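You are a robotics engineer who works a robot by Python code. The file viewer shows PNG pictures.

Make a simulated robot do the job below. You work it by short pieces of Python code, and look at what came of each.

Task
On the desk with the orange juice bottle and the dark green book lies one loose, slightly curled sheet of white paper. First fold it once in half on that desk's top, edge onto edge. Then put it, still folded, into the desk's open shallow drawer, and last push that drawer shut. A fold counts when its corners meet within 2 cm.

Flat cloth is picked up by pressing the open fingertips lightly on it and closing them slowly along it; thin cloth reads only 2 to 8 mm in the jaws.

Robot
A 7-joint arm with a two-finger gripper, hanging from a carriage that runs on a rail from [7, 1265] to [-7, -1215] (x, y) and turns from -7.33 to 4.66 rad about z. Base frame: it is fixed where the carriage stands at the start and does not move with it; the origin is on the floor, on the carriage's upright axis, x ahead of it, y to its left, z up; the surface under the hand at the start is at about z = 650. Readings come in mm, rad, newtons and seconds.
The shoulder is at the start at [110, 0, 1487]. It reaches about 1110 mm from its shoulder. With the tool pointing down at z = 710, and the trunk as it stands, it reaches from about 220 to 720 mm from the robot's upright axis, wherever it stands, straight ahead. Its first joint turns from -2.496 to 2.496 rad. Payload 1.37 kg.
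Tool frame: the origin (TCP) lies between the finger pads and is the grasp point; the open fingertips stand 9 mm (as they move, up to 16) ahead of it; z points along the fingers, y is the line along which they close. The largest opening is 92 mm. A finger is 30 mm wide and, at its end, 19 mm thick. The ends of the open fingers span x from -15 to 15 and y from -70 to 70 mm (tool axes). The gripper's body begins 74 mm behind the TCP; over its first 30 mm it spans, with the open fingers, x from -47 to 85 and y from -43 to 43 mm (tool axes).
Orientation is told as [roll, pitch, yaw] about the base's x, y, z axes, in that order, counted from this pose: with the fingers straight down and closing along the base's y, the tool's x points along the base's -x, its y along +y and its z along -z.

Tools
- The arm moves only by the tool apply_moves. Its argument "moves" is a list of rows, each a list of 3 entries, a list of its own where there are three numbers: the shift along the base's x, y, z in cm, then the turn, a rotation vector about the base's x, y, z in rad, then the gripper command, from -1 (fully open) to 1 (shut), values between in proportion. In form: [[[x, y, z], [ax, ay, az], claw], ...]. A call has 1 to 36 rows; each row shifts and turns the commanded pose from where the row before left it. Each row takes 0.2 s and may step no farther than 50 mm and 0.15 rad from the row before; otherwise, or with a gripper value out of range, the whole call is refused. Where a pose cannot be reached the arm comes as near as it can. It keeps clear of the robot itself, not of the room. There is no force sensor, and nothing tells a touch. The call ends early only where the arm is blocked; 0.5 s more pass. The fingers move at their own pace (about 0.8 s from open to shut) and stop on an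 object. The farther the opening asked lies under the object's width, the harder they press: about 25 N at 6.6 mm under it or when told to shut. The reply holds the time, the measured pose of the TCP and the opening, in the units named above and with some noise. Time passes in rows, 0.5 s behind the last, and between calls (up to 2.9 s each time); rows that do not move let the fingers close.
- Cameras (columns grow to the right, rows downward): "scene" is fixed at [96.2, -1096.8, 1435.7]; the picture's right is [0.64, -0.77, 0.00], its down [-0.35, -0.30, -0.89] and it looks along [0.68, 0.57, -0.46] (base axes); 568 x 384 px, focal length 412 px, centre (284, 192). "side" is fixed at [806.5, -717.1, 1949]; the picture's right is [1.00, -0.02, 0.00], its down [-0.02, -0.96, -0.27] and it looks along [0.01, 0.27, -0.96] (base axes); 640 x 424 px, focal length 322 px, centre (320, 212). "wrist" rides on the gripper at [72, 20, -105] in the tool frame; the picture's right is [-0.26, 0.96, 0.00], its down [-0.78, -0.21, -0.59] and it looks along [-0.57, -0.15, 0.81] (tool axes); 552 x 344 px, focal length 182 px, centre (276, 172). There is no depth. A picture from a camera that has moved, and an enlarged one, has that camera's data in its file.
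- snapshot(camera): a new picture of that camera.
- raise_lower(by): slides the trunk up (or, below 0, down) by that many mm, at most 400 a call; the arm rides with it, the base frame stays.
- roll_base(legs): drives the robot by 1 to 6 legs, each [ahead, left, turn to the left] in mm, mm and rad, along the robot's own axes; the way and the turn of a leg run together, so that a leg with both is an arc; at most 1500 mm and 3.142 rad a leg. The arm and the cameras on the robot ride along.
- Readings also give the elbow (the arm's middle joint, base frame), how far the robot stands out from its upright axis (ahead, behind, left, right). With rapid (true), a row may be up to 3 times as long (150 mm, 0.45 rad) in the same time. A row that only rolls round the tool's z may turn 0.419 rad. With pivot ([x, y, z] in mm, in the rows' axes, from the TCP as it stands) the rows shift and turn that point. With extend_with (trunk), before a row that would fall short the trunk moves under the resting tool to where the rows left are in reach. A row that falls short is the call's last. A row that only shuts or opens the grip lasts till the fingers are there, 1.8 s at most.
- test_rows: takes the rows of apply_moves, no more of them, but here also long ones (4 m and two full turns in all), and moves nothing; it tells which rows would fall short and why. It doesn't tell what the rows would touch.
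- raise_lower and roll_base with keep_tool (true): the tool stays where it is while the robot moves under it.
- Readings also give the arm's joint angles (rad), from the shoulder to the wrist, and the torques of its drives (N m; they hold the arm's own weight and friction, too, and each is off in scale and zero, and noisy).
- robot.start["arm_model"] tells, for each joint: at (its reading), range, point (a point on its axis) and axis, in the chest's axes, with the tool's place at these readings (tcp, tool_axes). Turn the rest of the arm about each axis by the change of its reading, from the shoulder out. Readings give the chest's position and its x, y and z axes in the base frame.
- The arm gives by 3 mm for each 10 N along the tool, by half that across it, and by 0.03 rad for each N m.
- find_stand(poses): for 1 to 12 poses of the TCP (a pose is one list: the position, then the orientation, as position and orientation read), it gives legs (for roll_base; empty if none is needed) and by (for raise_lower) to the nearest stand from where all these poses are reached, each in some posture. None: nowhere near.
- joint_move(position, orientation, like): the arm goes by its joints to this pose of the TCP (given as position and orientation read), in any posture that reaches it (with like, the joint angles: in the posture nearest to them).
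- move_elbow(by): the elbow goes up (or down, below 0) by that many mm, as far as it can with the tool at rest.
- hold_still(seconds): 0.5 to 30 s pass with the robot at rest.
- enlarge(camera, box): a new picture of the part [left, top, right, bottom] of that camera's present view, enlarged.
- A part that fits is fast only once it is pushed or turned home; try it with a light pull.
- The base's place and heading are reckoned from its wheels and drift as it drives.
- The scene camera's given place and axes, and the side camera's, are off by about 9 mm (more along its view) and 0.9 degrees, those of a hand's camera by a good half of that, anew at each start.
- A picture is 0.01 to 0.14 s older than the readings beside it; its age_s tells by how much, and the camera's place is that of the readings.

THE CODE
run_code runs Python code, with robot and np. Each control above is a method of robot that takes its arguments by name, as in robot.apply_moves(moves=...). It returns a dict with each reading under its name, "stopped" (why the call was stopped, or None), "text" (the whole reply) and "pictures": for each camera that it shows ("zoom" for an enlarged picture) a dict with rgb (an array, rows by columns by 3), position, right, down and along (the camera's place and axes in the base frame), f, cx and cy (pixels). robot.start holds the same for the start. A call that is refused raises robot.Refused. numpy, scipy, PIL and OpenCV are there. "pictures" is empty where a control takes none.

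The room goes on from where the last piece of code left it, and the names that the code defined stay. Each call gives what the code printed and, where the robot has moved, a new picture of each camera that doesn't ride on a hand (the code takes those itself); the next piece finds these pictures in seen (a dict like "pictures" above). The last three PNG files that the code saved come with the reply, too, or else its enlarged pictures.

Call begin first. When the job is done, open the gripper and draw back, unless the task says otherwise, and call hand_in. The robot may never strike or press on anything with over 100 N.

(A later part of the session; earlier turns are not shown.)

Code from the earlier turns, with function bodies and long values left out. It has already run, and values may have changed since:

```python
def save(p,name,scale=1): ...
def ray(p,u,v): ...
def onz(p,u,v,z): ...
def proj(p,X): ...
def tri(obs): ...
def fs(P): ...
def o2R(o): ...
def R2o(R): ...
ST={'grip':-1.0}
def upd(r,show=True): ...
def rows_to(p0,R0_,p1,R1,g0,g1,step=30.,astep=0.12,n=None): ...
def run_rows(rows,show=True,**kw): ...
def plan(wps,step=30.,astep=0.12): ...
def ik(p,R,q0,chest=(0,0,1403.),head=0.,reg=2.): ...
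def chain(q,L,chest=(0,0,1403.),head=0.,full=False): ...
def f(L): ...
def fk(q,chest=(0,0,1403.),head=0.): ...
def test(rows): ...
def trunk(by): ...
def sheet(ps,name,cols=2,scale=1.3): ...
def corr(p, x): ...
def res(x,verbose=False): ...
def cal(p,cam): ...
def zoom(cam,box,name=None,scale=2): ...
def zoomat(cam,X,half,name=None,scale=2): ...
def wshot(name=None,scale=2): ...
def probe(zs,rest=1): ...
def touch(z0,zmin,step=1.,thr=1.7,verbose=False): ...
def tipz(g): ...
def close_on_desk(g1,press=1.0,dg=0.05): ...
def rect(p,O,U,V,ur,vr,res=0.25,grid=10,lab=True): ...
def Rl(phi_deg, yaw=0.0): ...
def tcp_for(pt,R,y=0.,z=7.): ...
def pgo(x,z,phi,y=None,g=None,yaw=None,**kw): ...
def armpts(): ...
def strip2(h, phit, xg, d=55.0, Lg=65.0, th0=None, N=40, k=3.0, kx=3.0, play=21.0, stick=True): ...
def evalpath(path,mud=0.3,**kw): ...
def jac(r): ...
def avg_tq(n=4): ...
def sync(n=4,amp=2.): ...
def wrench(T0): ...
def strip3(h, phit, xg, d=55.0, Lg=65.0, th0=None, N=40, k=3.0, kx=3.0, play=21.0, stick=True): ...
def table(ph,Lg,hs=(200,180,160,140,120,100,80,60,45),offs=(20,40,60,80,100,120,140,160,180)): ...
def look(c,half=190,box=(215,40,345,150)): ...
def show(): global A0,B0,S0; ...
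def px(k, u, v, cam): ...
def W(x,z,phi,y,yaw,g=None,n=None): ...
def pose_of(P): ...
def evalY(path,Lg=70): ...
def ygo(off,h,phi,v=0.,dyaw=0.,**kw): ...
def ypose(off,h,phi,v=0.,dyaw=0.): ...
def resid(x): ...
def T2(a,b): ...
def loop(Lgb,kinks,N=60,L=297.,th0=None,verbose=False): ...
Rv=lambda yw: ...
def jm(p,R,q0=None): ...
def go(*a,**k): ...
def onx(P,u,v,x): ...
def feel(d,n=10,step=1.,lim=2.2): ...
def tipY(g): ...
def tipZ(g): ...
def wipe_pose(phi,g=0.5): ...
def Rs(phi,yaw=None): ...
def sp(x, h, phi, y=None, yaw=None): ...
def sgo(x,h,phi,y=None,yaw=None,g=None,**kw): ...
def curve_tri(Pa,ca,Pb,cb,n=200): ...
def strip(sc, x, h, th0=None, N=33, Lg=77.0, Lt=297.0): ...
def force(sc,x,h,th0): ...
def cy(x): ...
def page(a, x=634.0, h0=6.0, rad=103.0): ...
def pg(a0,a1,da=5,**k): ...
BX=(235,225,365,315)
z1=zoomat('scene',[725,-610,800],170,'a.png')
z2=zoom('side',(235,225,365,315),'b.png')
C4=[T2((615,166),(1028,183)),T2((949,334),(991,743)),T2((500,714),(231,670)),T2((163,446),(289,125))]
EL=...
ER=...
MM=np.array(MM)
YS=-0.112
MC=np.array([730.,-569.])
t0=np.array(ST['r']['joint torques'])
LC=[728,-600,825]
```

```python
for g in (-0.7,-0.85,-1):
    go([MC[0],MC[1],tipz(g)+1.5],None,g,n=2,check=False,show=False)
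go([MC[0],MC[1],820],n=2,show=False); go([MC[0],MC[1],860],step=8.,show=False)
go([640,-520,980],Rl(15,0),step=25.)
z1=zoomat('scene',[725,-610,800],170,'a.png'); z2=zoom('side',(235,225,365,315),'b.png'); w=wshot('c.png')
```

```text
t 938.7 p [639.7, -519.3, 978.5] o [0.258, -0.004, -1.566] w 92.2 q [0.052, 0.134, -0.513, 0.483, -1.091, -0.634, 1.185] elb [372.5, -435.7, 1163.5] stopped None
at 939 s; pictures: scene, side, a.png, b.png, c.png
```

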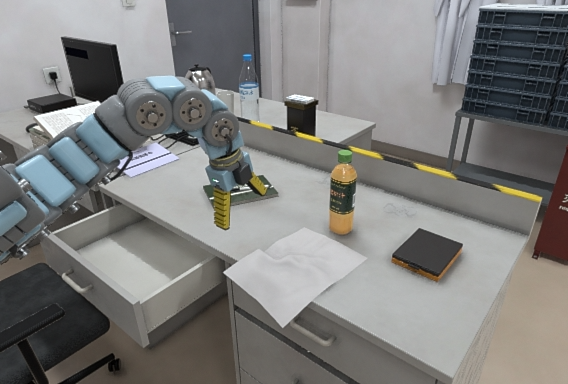

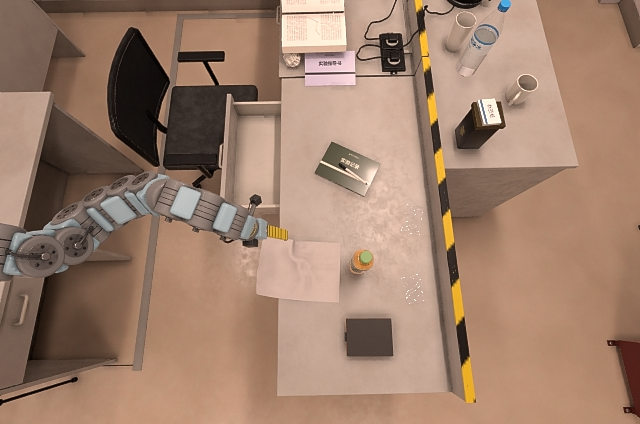

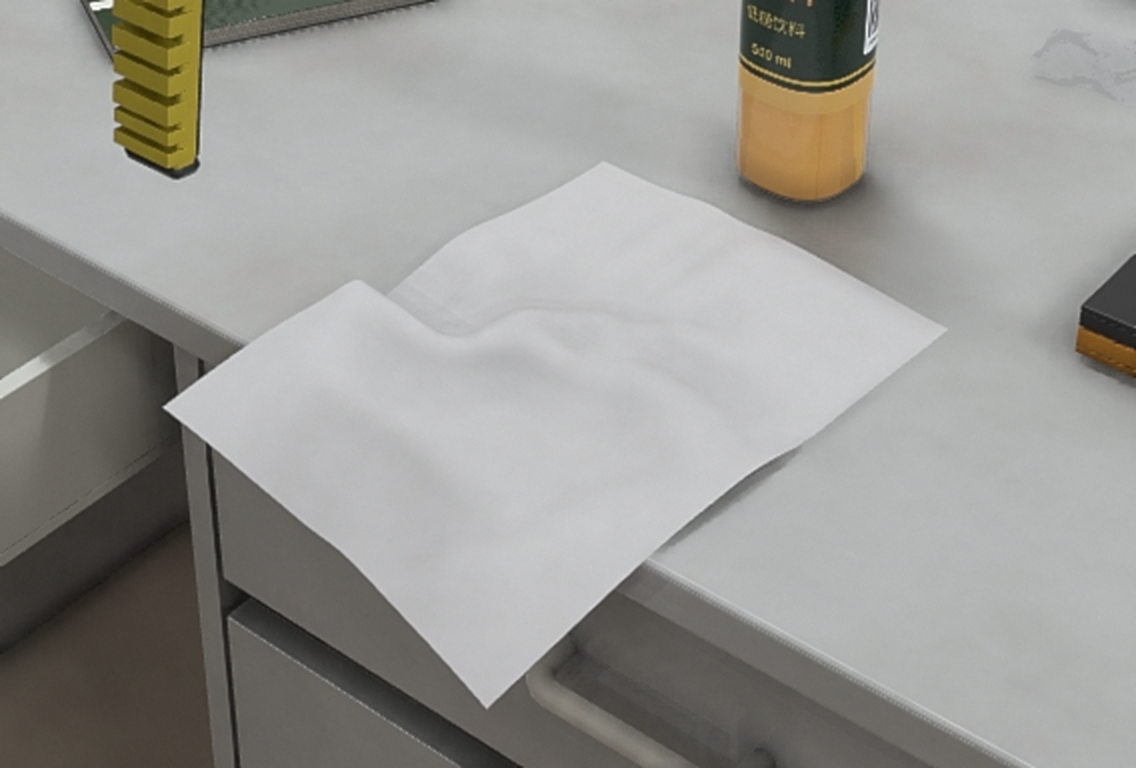

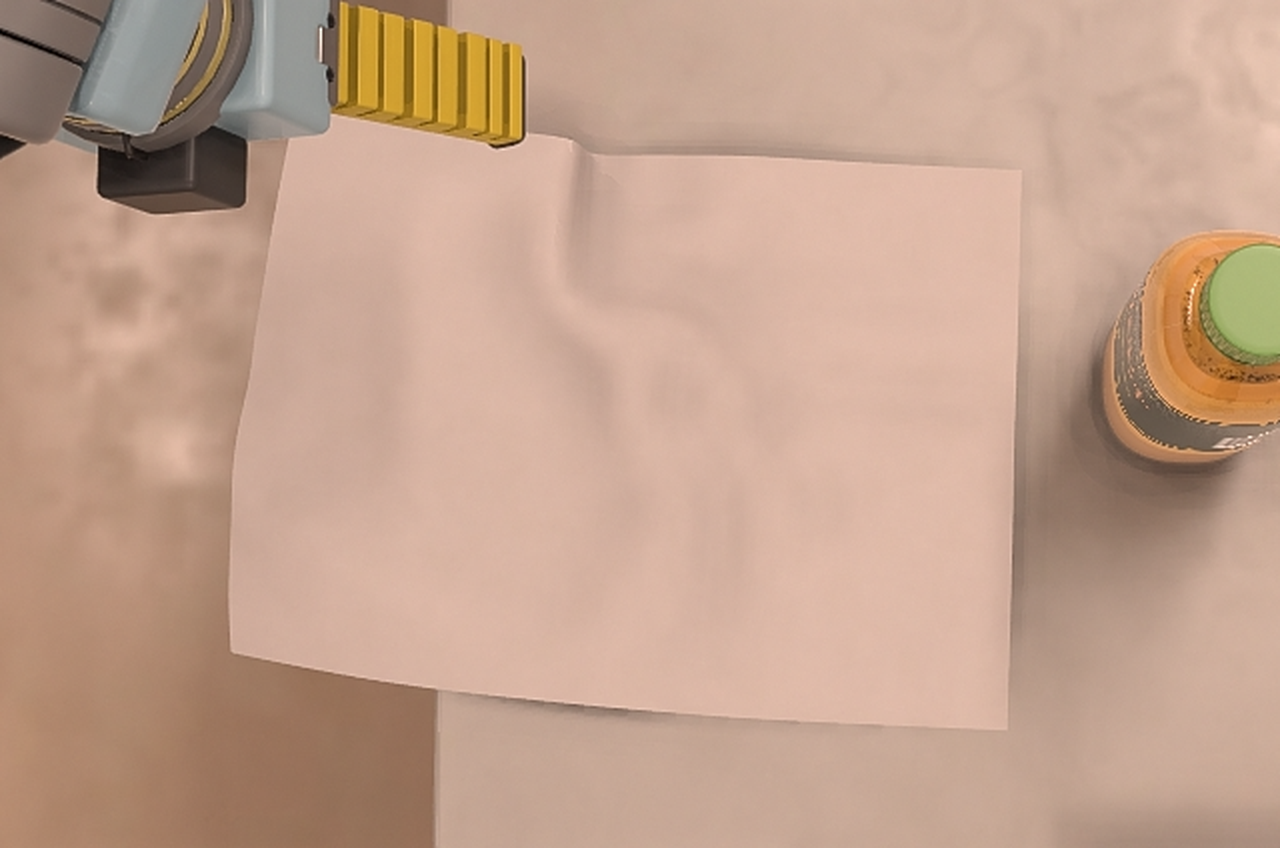

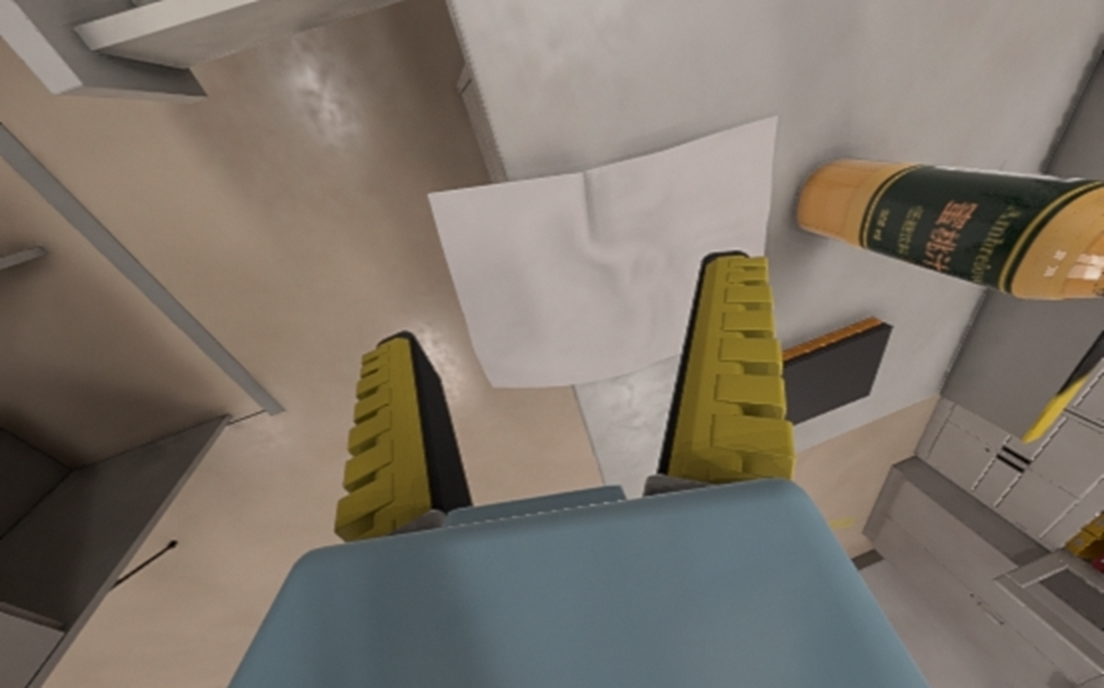

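```python
print(T2((357,280),(570,140)), T2((603,162),(1022,170)), T2((947,329),(1007,730)), T2((487,708),(231,652)))
z2b=z2; 
go([660,-440,1000],Rl(15,0),0.2,step=25.)
z1=zoomat('scene',[715,-520,810],70,'a.png'); z2=zoom('side',(255,228,315,268),'b.png'); w=wshot('c.png')
```

```text
(array([ 708. , -500.3,  816.8]), array([0.1, 0.1])) (array([ 880.2, -513.3,  799.4]), array([0.1, 0.1])) (array([ 866.1, -720.2,  798.4]), array([0.2, 0.2])) (array([ 576.4, -684.8,  773. ]), array([0.4, 0.4]))
t 940.0 p [660.1, -440.3, 999.3] o [0.259, -0.004, -1.572] w 37.5 q [0.017, 0.169, -0.534, 0.429, -1.103, -0.628, 1.415] elb [380.9, -403.1, 1184.9] stopped None
at 940 s; pictures: scene, side, a.png, b.png, c.png
```

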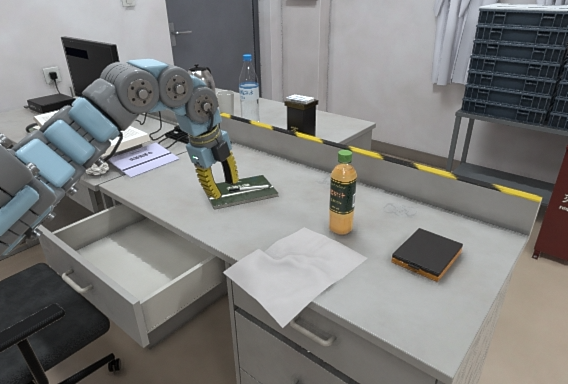

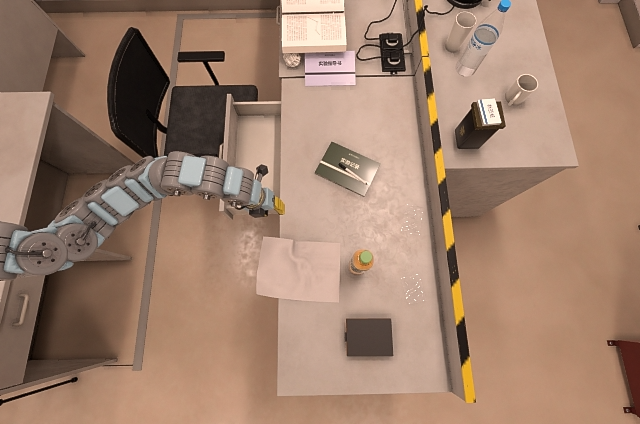

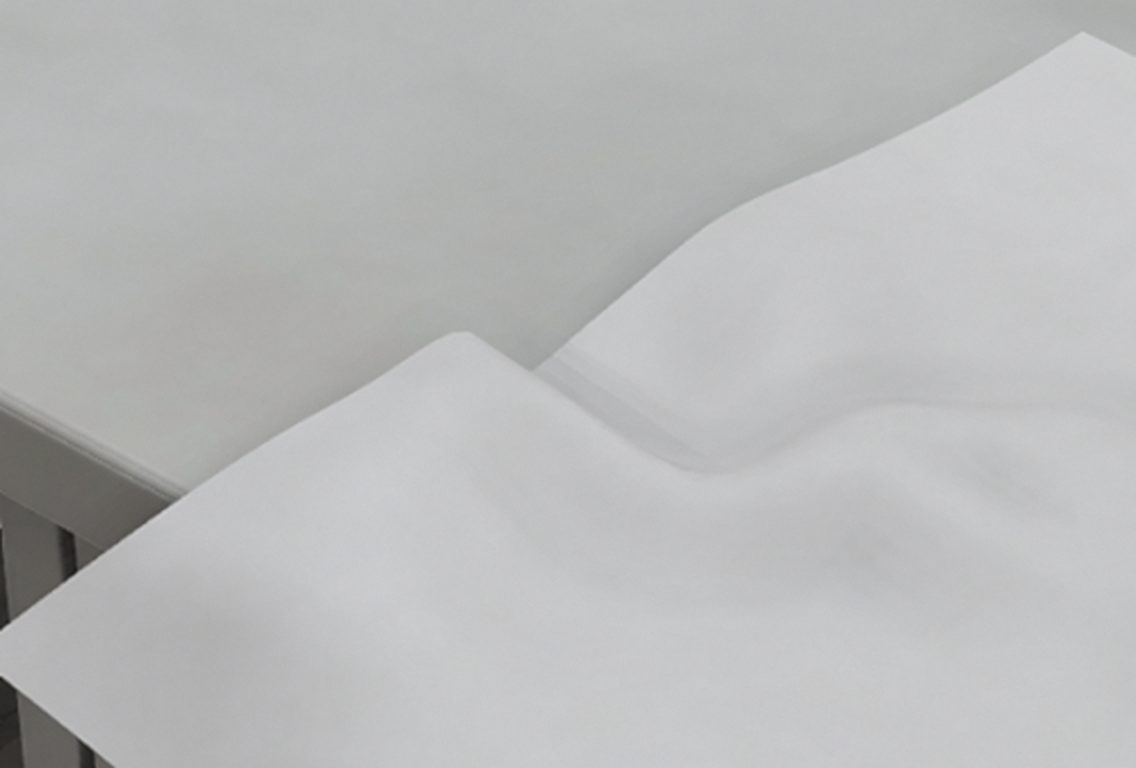

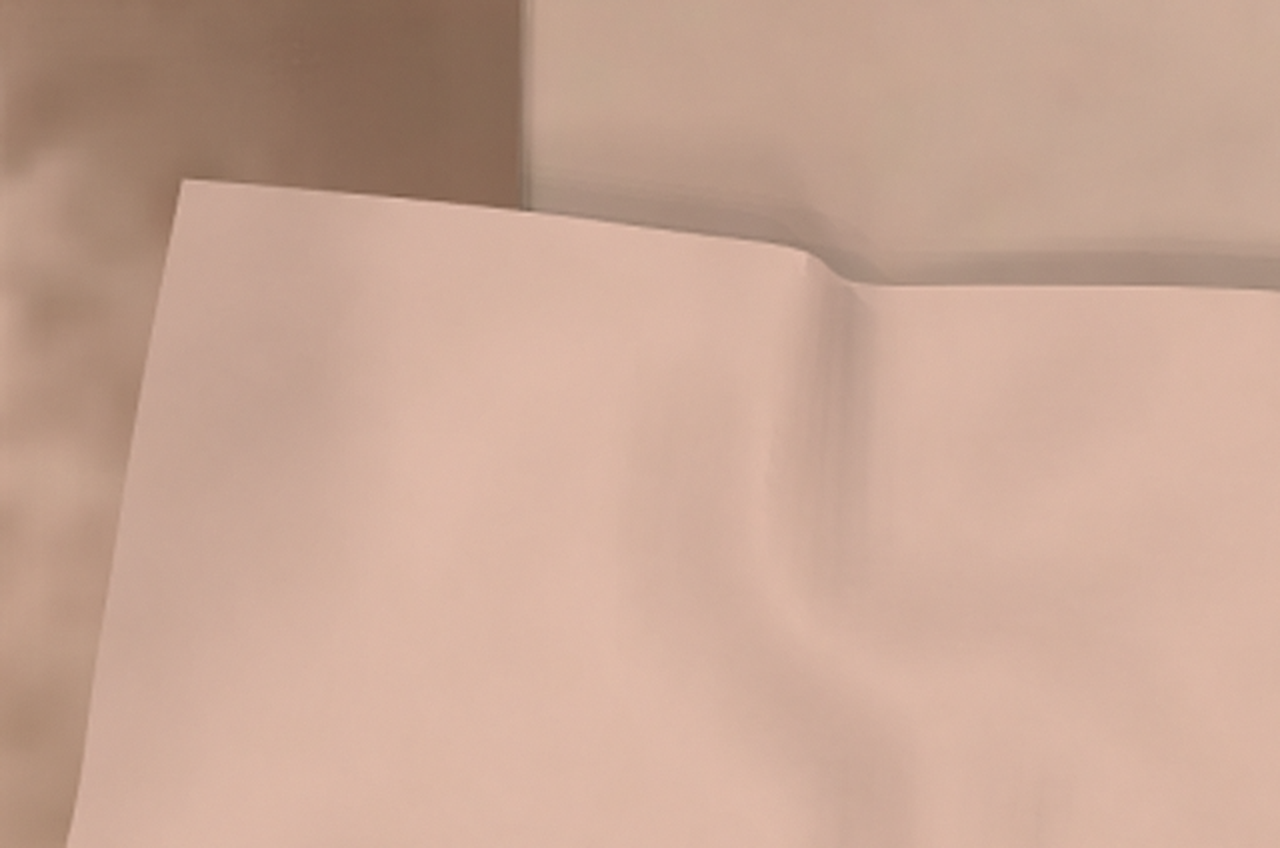

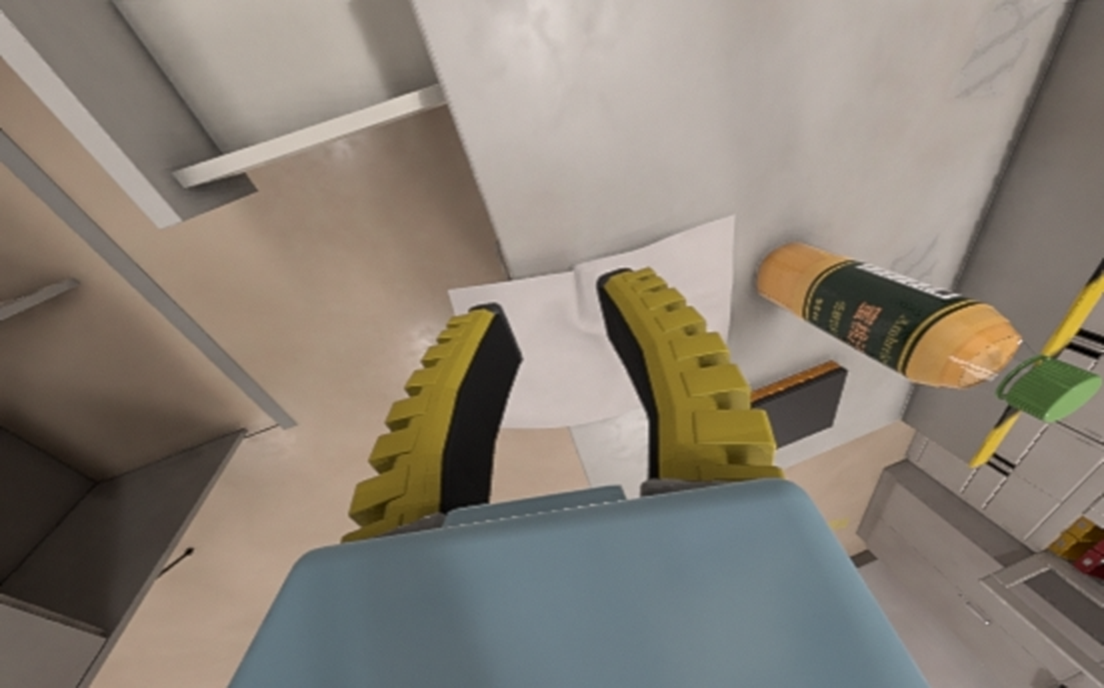

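```python
YS=-0.08; MC=np.array([714.,-522.])
go([MC[0],MC[1],900],Rv(YS),0.1,step=25.,show=False)
jm([MC[0],MC[1],860],Rv(YS),[0,0.35,0,0.2,0,-0.6,1.57]); sync()
go([MC[0],MC[1],838],Rv(YS),step=12.,show=False); go([MC[0],MC[1],820],step=3.,show=False)
t0=np.array(ST['r']['joint torques'])
go([MC[0],MC[1],816.2],step=2.); print((np.array(ST['r']['joint torques'])-t0).round(2))
LC=[720,-570,820]
look(LC,140,BX)
go(g=0.0,n=2,show=False); go(g=-0.1,n=2); look(LC,140,BX)
r=robot.hold_still(seconds=20); look(LC,140,BX)
go([MC[0],MC[1],822],n=2,show=False); go([MC[0],MC[1],880],step=10.); look(LC,140,BX)
show()
```

```text
like [-0.08  0.26 -0.05  0.27 -0.07 -0.62  1.77] 0.0
t 944.6 p [713.0, -522.6, 860.3] o [-0.005, -0.002, -1.65] w 42.5 q [0.295, 0.258, -0.328, 0.236, -0.464, -0.604, 1.726] elb [490.5, -539.0, 1123.9] stopped None
sync [ 1.225  0.3   -0.25 ] [0.13  0.255 0.477] [ 0.    -0.001  0.   ]
t 950.5 p [713.6, -522.7, 817.1] o [0.001, 0.005, -1.651] w 42.5 q [0.272, 0.267, -0.279, 0.188, -0.375, -0.541, 1.772] elb [491.6, -548.7, 1112.6] stopped None
[ 0.41 -2.34  0.73 -1.18  0.16  0.19  0.06]
t 953.7 p [713.3, -520.8, 816.2] o [0.004, 0.001, -1.65] w 51.7 q [0.269, 0.265, -0.279, 0.188, -0.377, -0.541, 1.772] elb [491.4, -550.4, 1114.1] stopped None
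t 976.6 p [713.5, -521.3, 879.9] o [0.006, 0.001, -1.648] w 51.7 q [0.269, 0.253, -0.318, 0.251, -0.461, -0.613, 1.712] elb [484.3, -537.8, 1135.1] stopped None
at 977 s; pictures: scene, side, a.png, b.png, c.png
```

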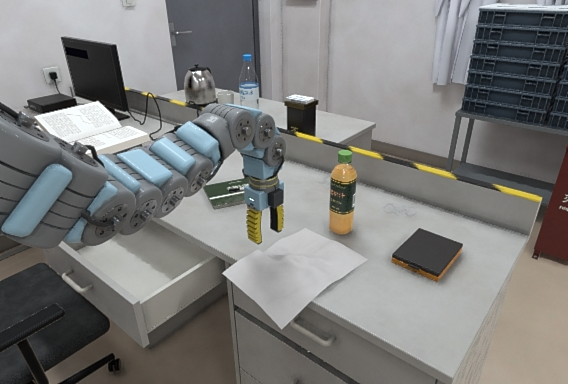

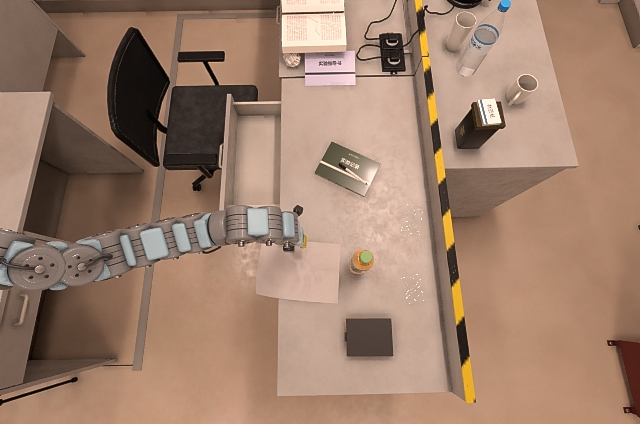

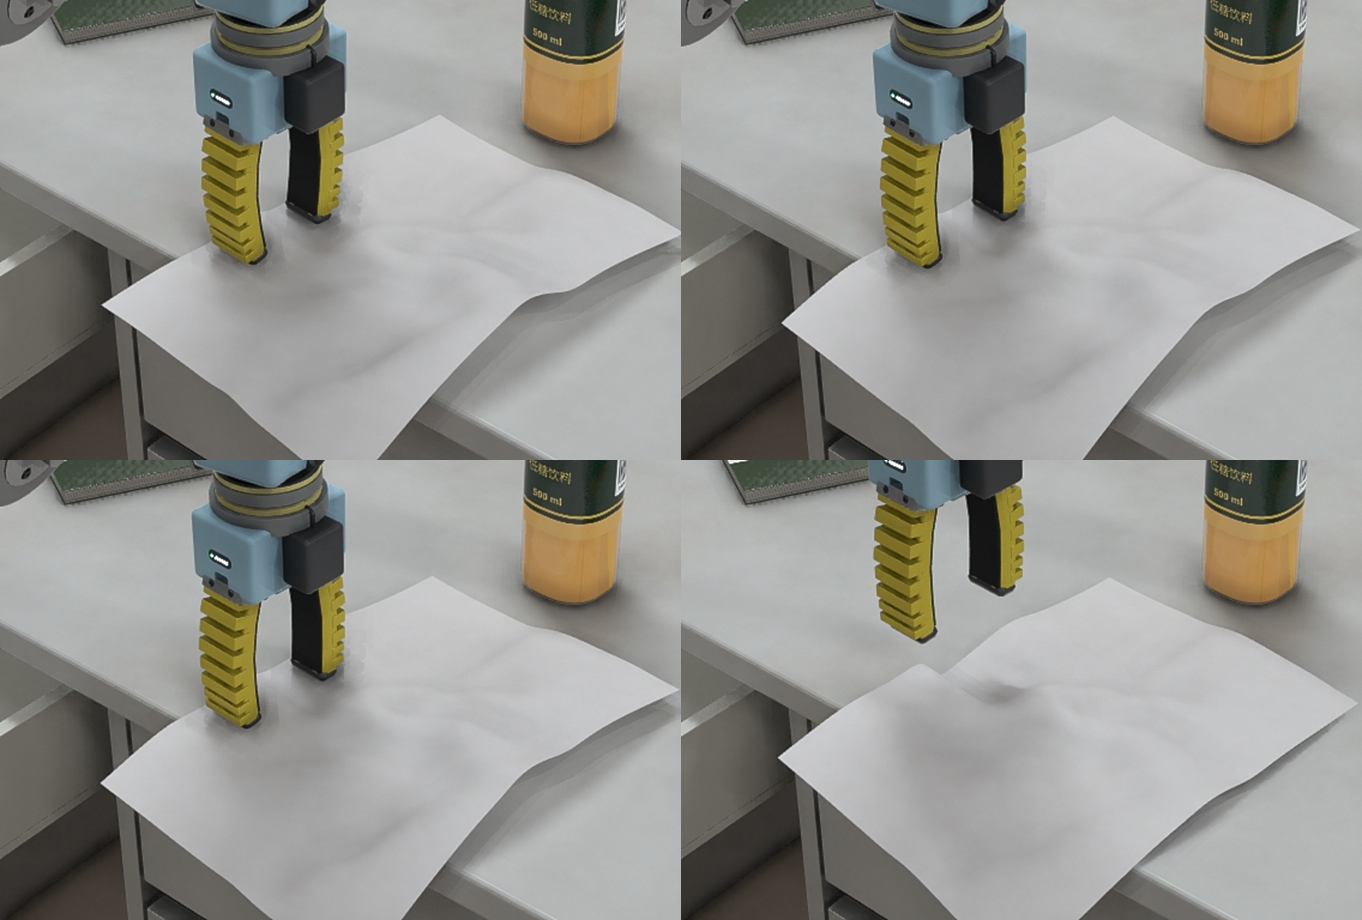

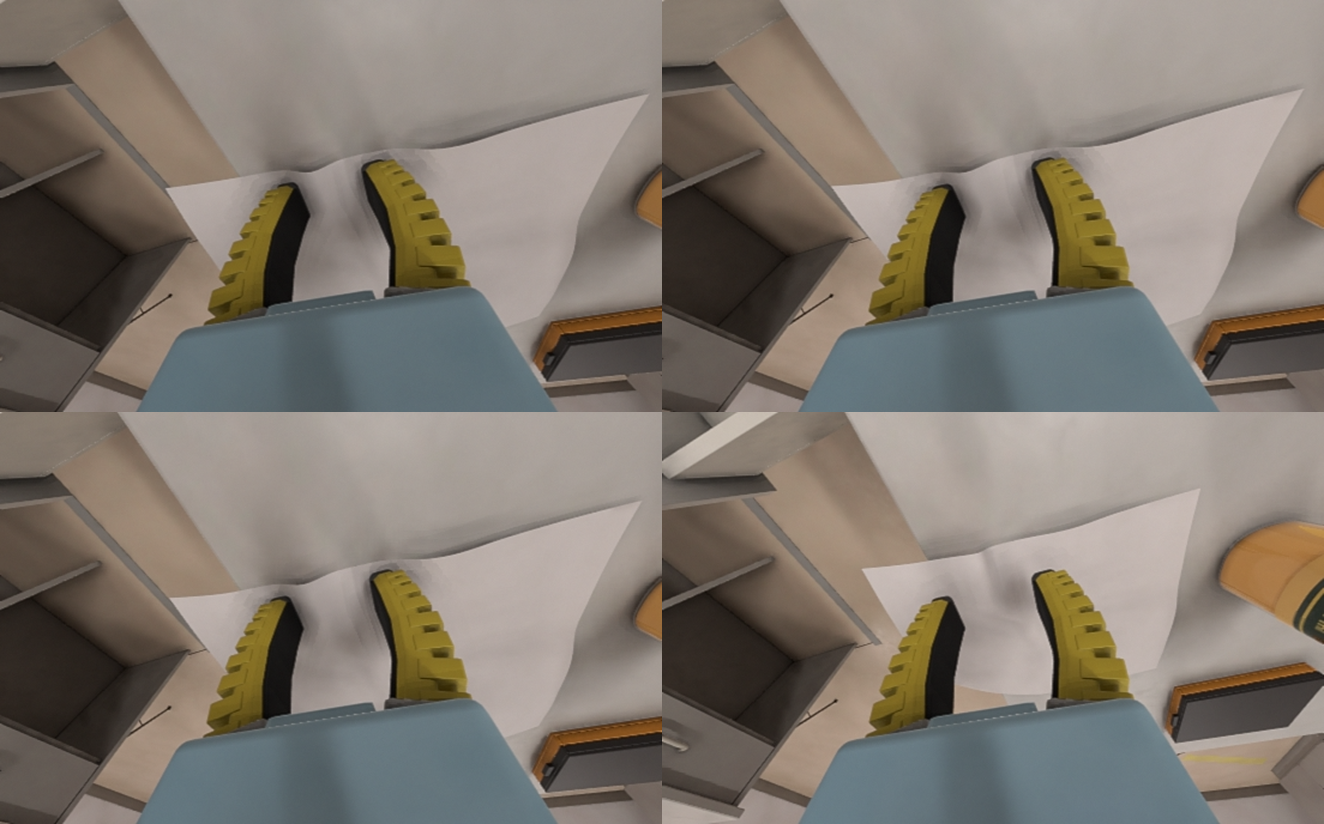

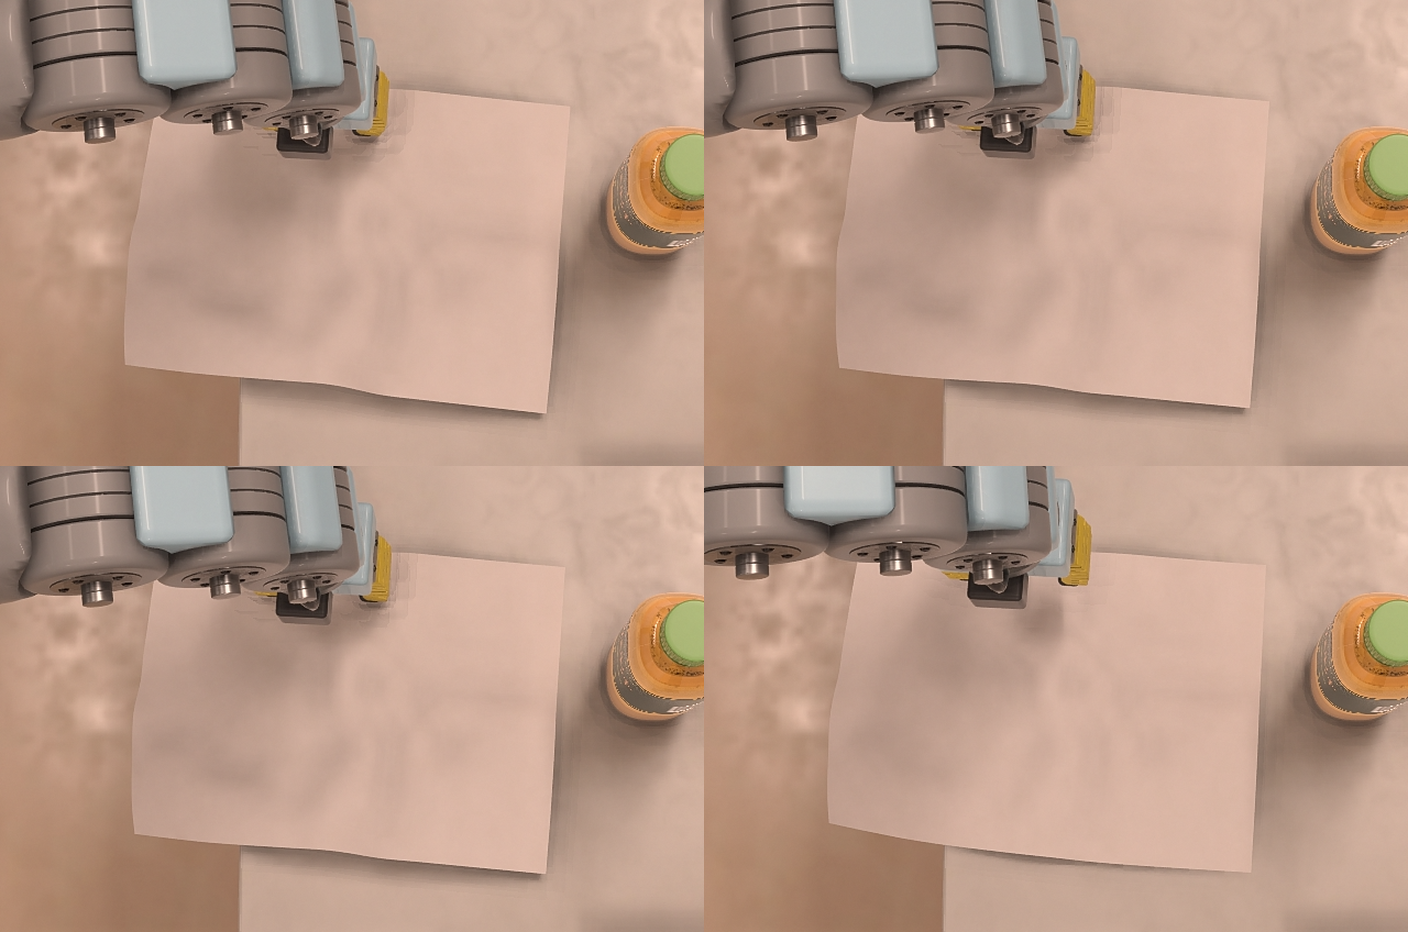

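```python
go([704,-516,850],None,0.8,step=12.,show=False)
for (x,y) in [(704,-516),(702,-546)]:
    go([x,y,840],step=12.,show=False); go([x+2,y,820],step=4.,show=False)
    t0=np.array(ST['r']['joint torques'])
    go([x+4,y,813.0],step=2.); print((np.array(ST['r']['joint torques'])-t0).round(2)); look(LC,140,BX)
    robot.hold_still(seconds=10)
    go([x+4,y,840],step=6.,show=False); look(LC,140,BX)
show()
go([660,-440,1000],Rl(15,0),0.2,step=25.)
z1=zoomat('scene',[715,-520,810],70,'b.png'); z2=zoom('side',(255,228,315,268),'c.png')
```

```text
t 981.7 p [707.9, -514.9, 814.1] o [0.002, -0.001, -1.65] w 8.0 q [0.314, 0.265, -0.307, 0.166, -0.415, -0.518, 1.801] elb [485.1, -549.7, 1123.7] stopped None
[-0.39 -3.83  0.49 -2.74  0.    0.25  0.02]
t 998.1 p [706.1, -545.6, 814.8] o [0.005, -0.001, -1.65] w 9.1 q [0.328, 0.251, -0.291, 0.19, -0.415, -0.534, 1.726] elb [481.7, -560.8, 1115.1] stopped None
[ 0.08 -6.35  1.63 -4.74 -0.01 -0.5   0.  ]
t 1013.4 p [658.0, -440.0, 1000.5] o [0.261, 0.005, -1.57] w 38.0 q [-0.038, 0.169, -0.48, 0.445, -1.019, -0.644, 1.419] elb [380.0, -408.7, 1175.4] stopped None
at 1013 s; pictures: scene, side, a.png, b.png, c.png
```

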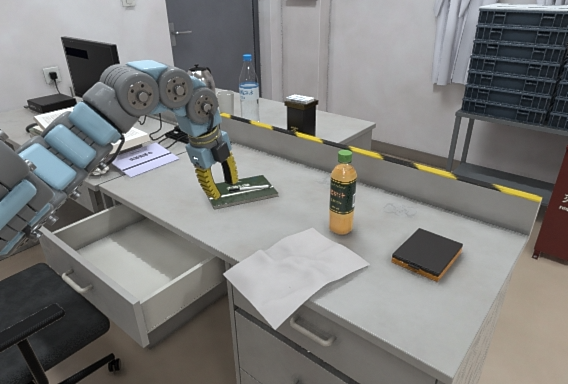

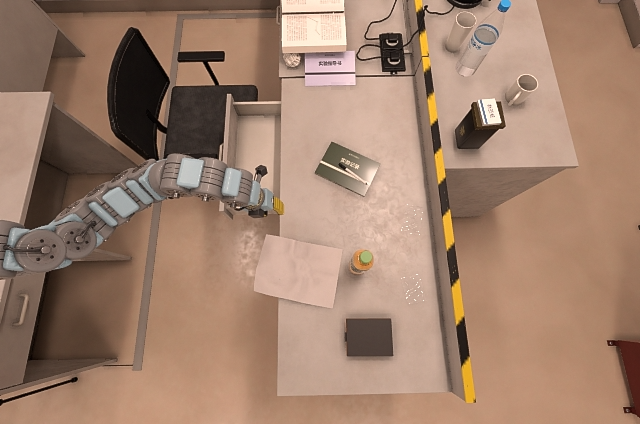

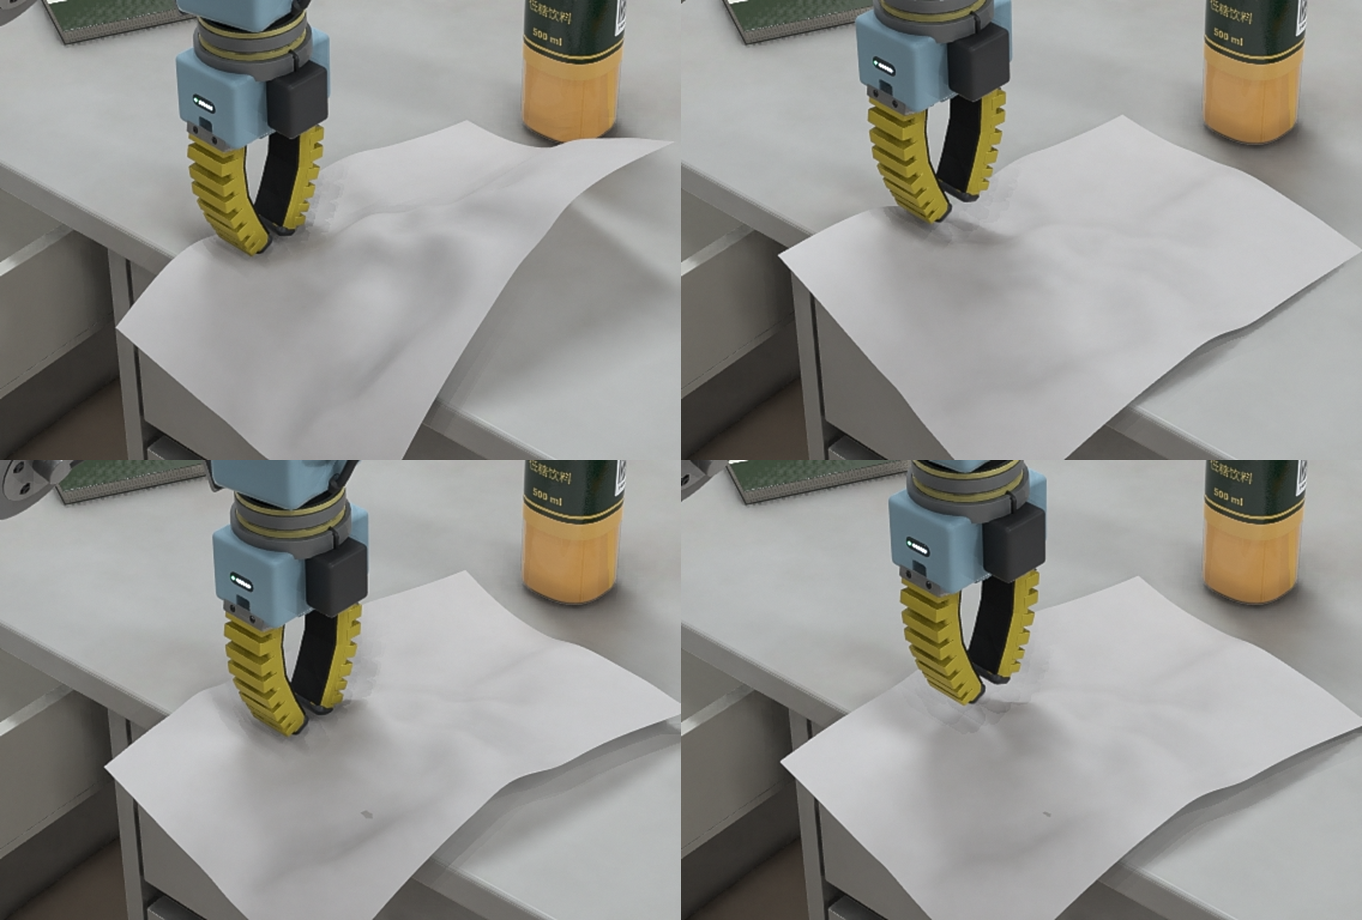

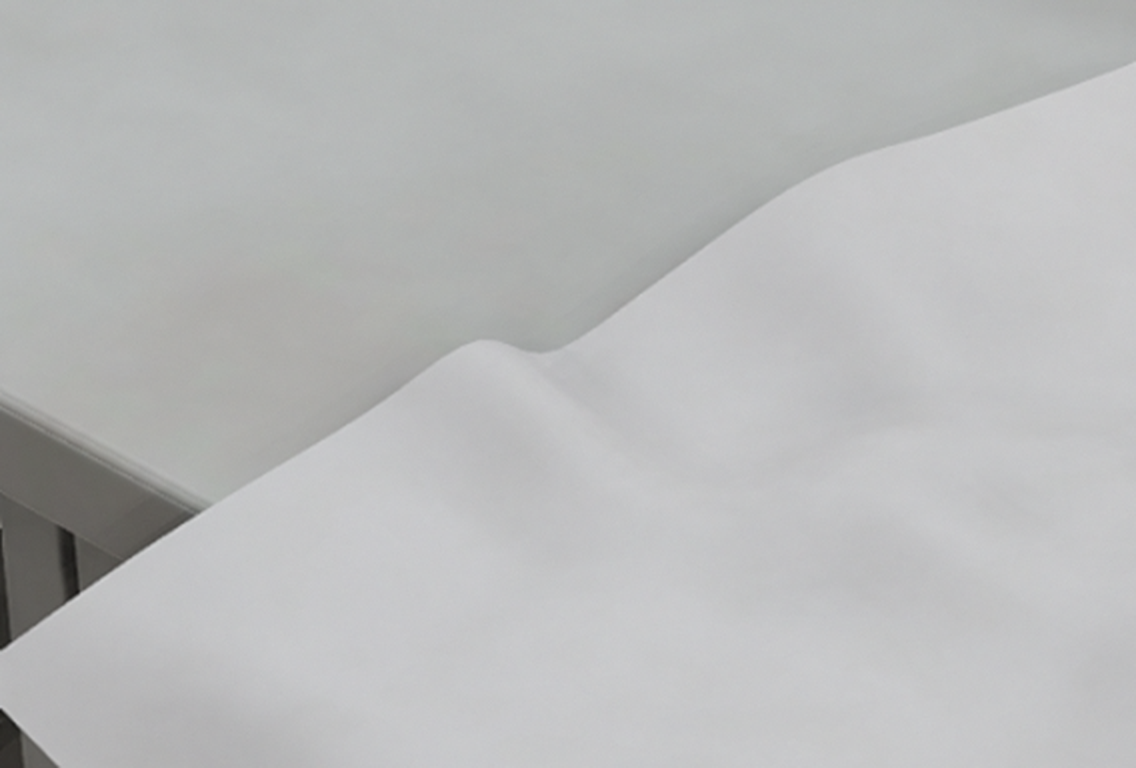

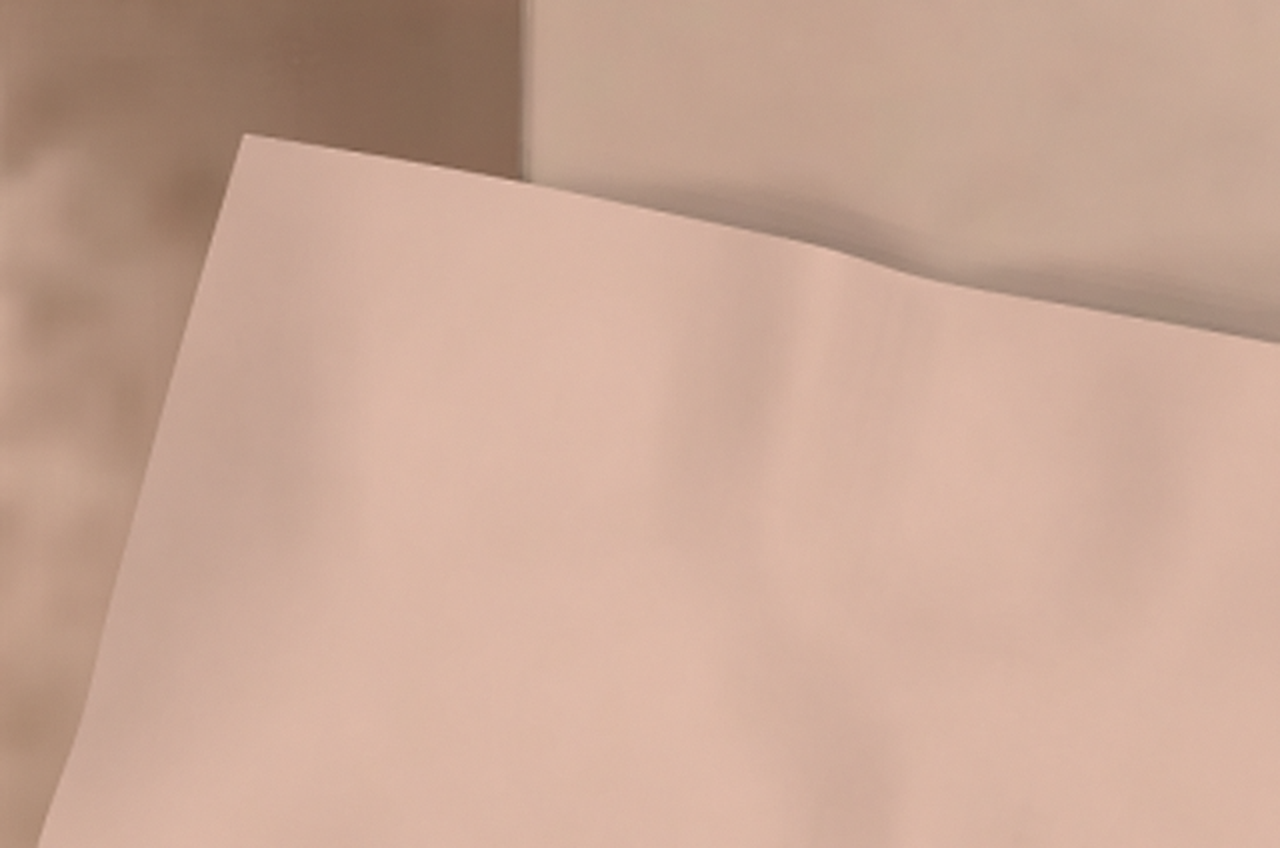

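```python
go([560,-600,1000],Rl(40,0),-0.6,step=30.,show=False)
jm([500,-600,1000],Rl(45,0),[0,-0.1,0,0.7,0,-0.5,1.57])
z1=zoom('scene',(190,150,480,345),'a.png'); z2=zoom('side',(180,125,460,365),'b.png')
print(z1['rgb'].shape,z2['rgb'].shape)
```

```text
TEST: would fall short: row 6, 7 (row 6: joint 3, 4 at its end (1 is at the shoulder); short by 26.0 mm and 0.07 rad; the last pose is in reach with the trunk moved by 100.0 mm; with extend_with the robot looks for a place from which the rows are in reach)
Traceback (most recent call last):
  File "code173", line 1, in <module>
    go([560,-600,1000],Rl(40,0),-0.6,step=30.,show=False)
    ~~^^^^^^^^^^^^^^^^^^^^^^^^^^^^^^^^^^^^^^^^^^^^^^^^^^^
  File "code110", line 4, in go
    if ST.get('bad'): raise RuntimeError('move refused or stopped')
                      ^^^^^^^^^^^^^^^^^^^^^^^^^^^^^^^^^^^^^^^^^^^^^
RuntimeError: move refused or stopped
at 1013 s; pictures: scene, side
```

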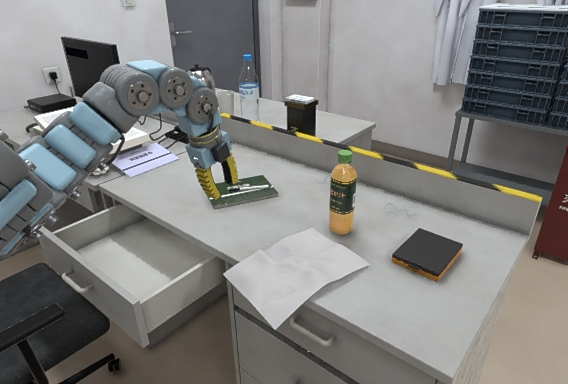

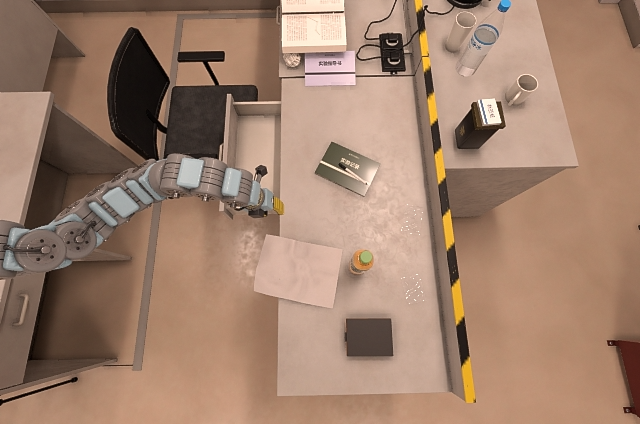

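```python
go([660,-440,1090],Rl(20,0),-0.6,step=30.)
z1=zoom('scene',(190,150,480,345),'a.png'); z2=zoom('side',(180,125,460,365),'b.png'); w=wshot('c.png')
```

```text
t 1014.5 p [660.5, -441.5, 1088.5] o [0.351, 0.003, -1.572] w 73.9 q [-0.148, 0.208, -0.492, 0.492, -1.168, -0.674, 1.318] elb [377.9, -386.7, 1225.3] stopped None
at 1014 s; pictures: scene, side, a.png, b.png, c.png
```

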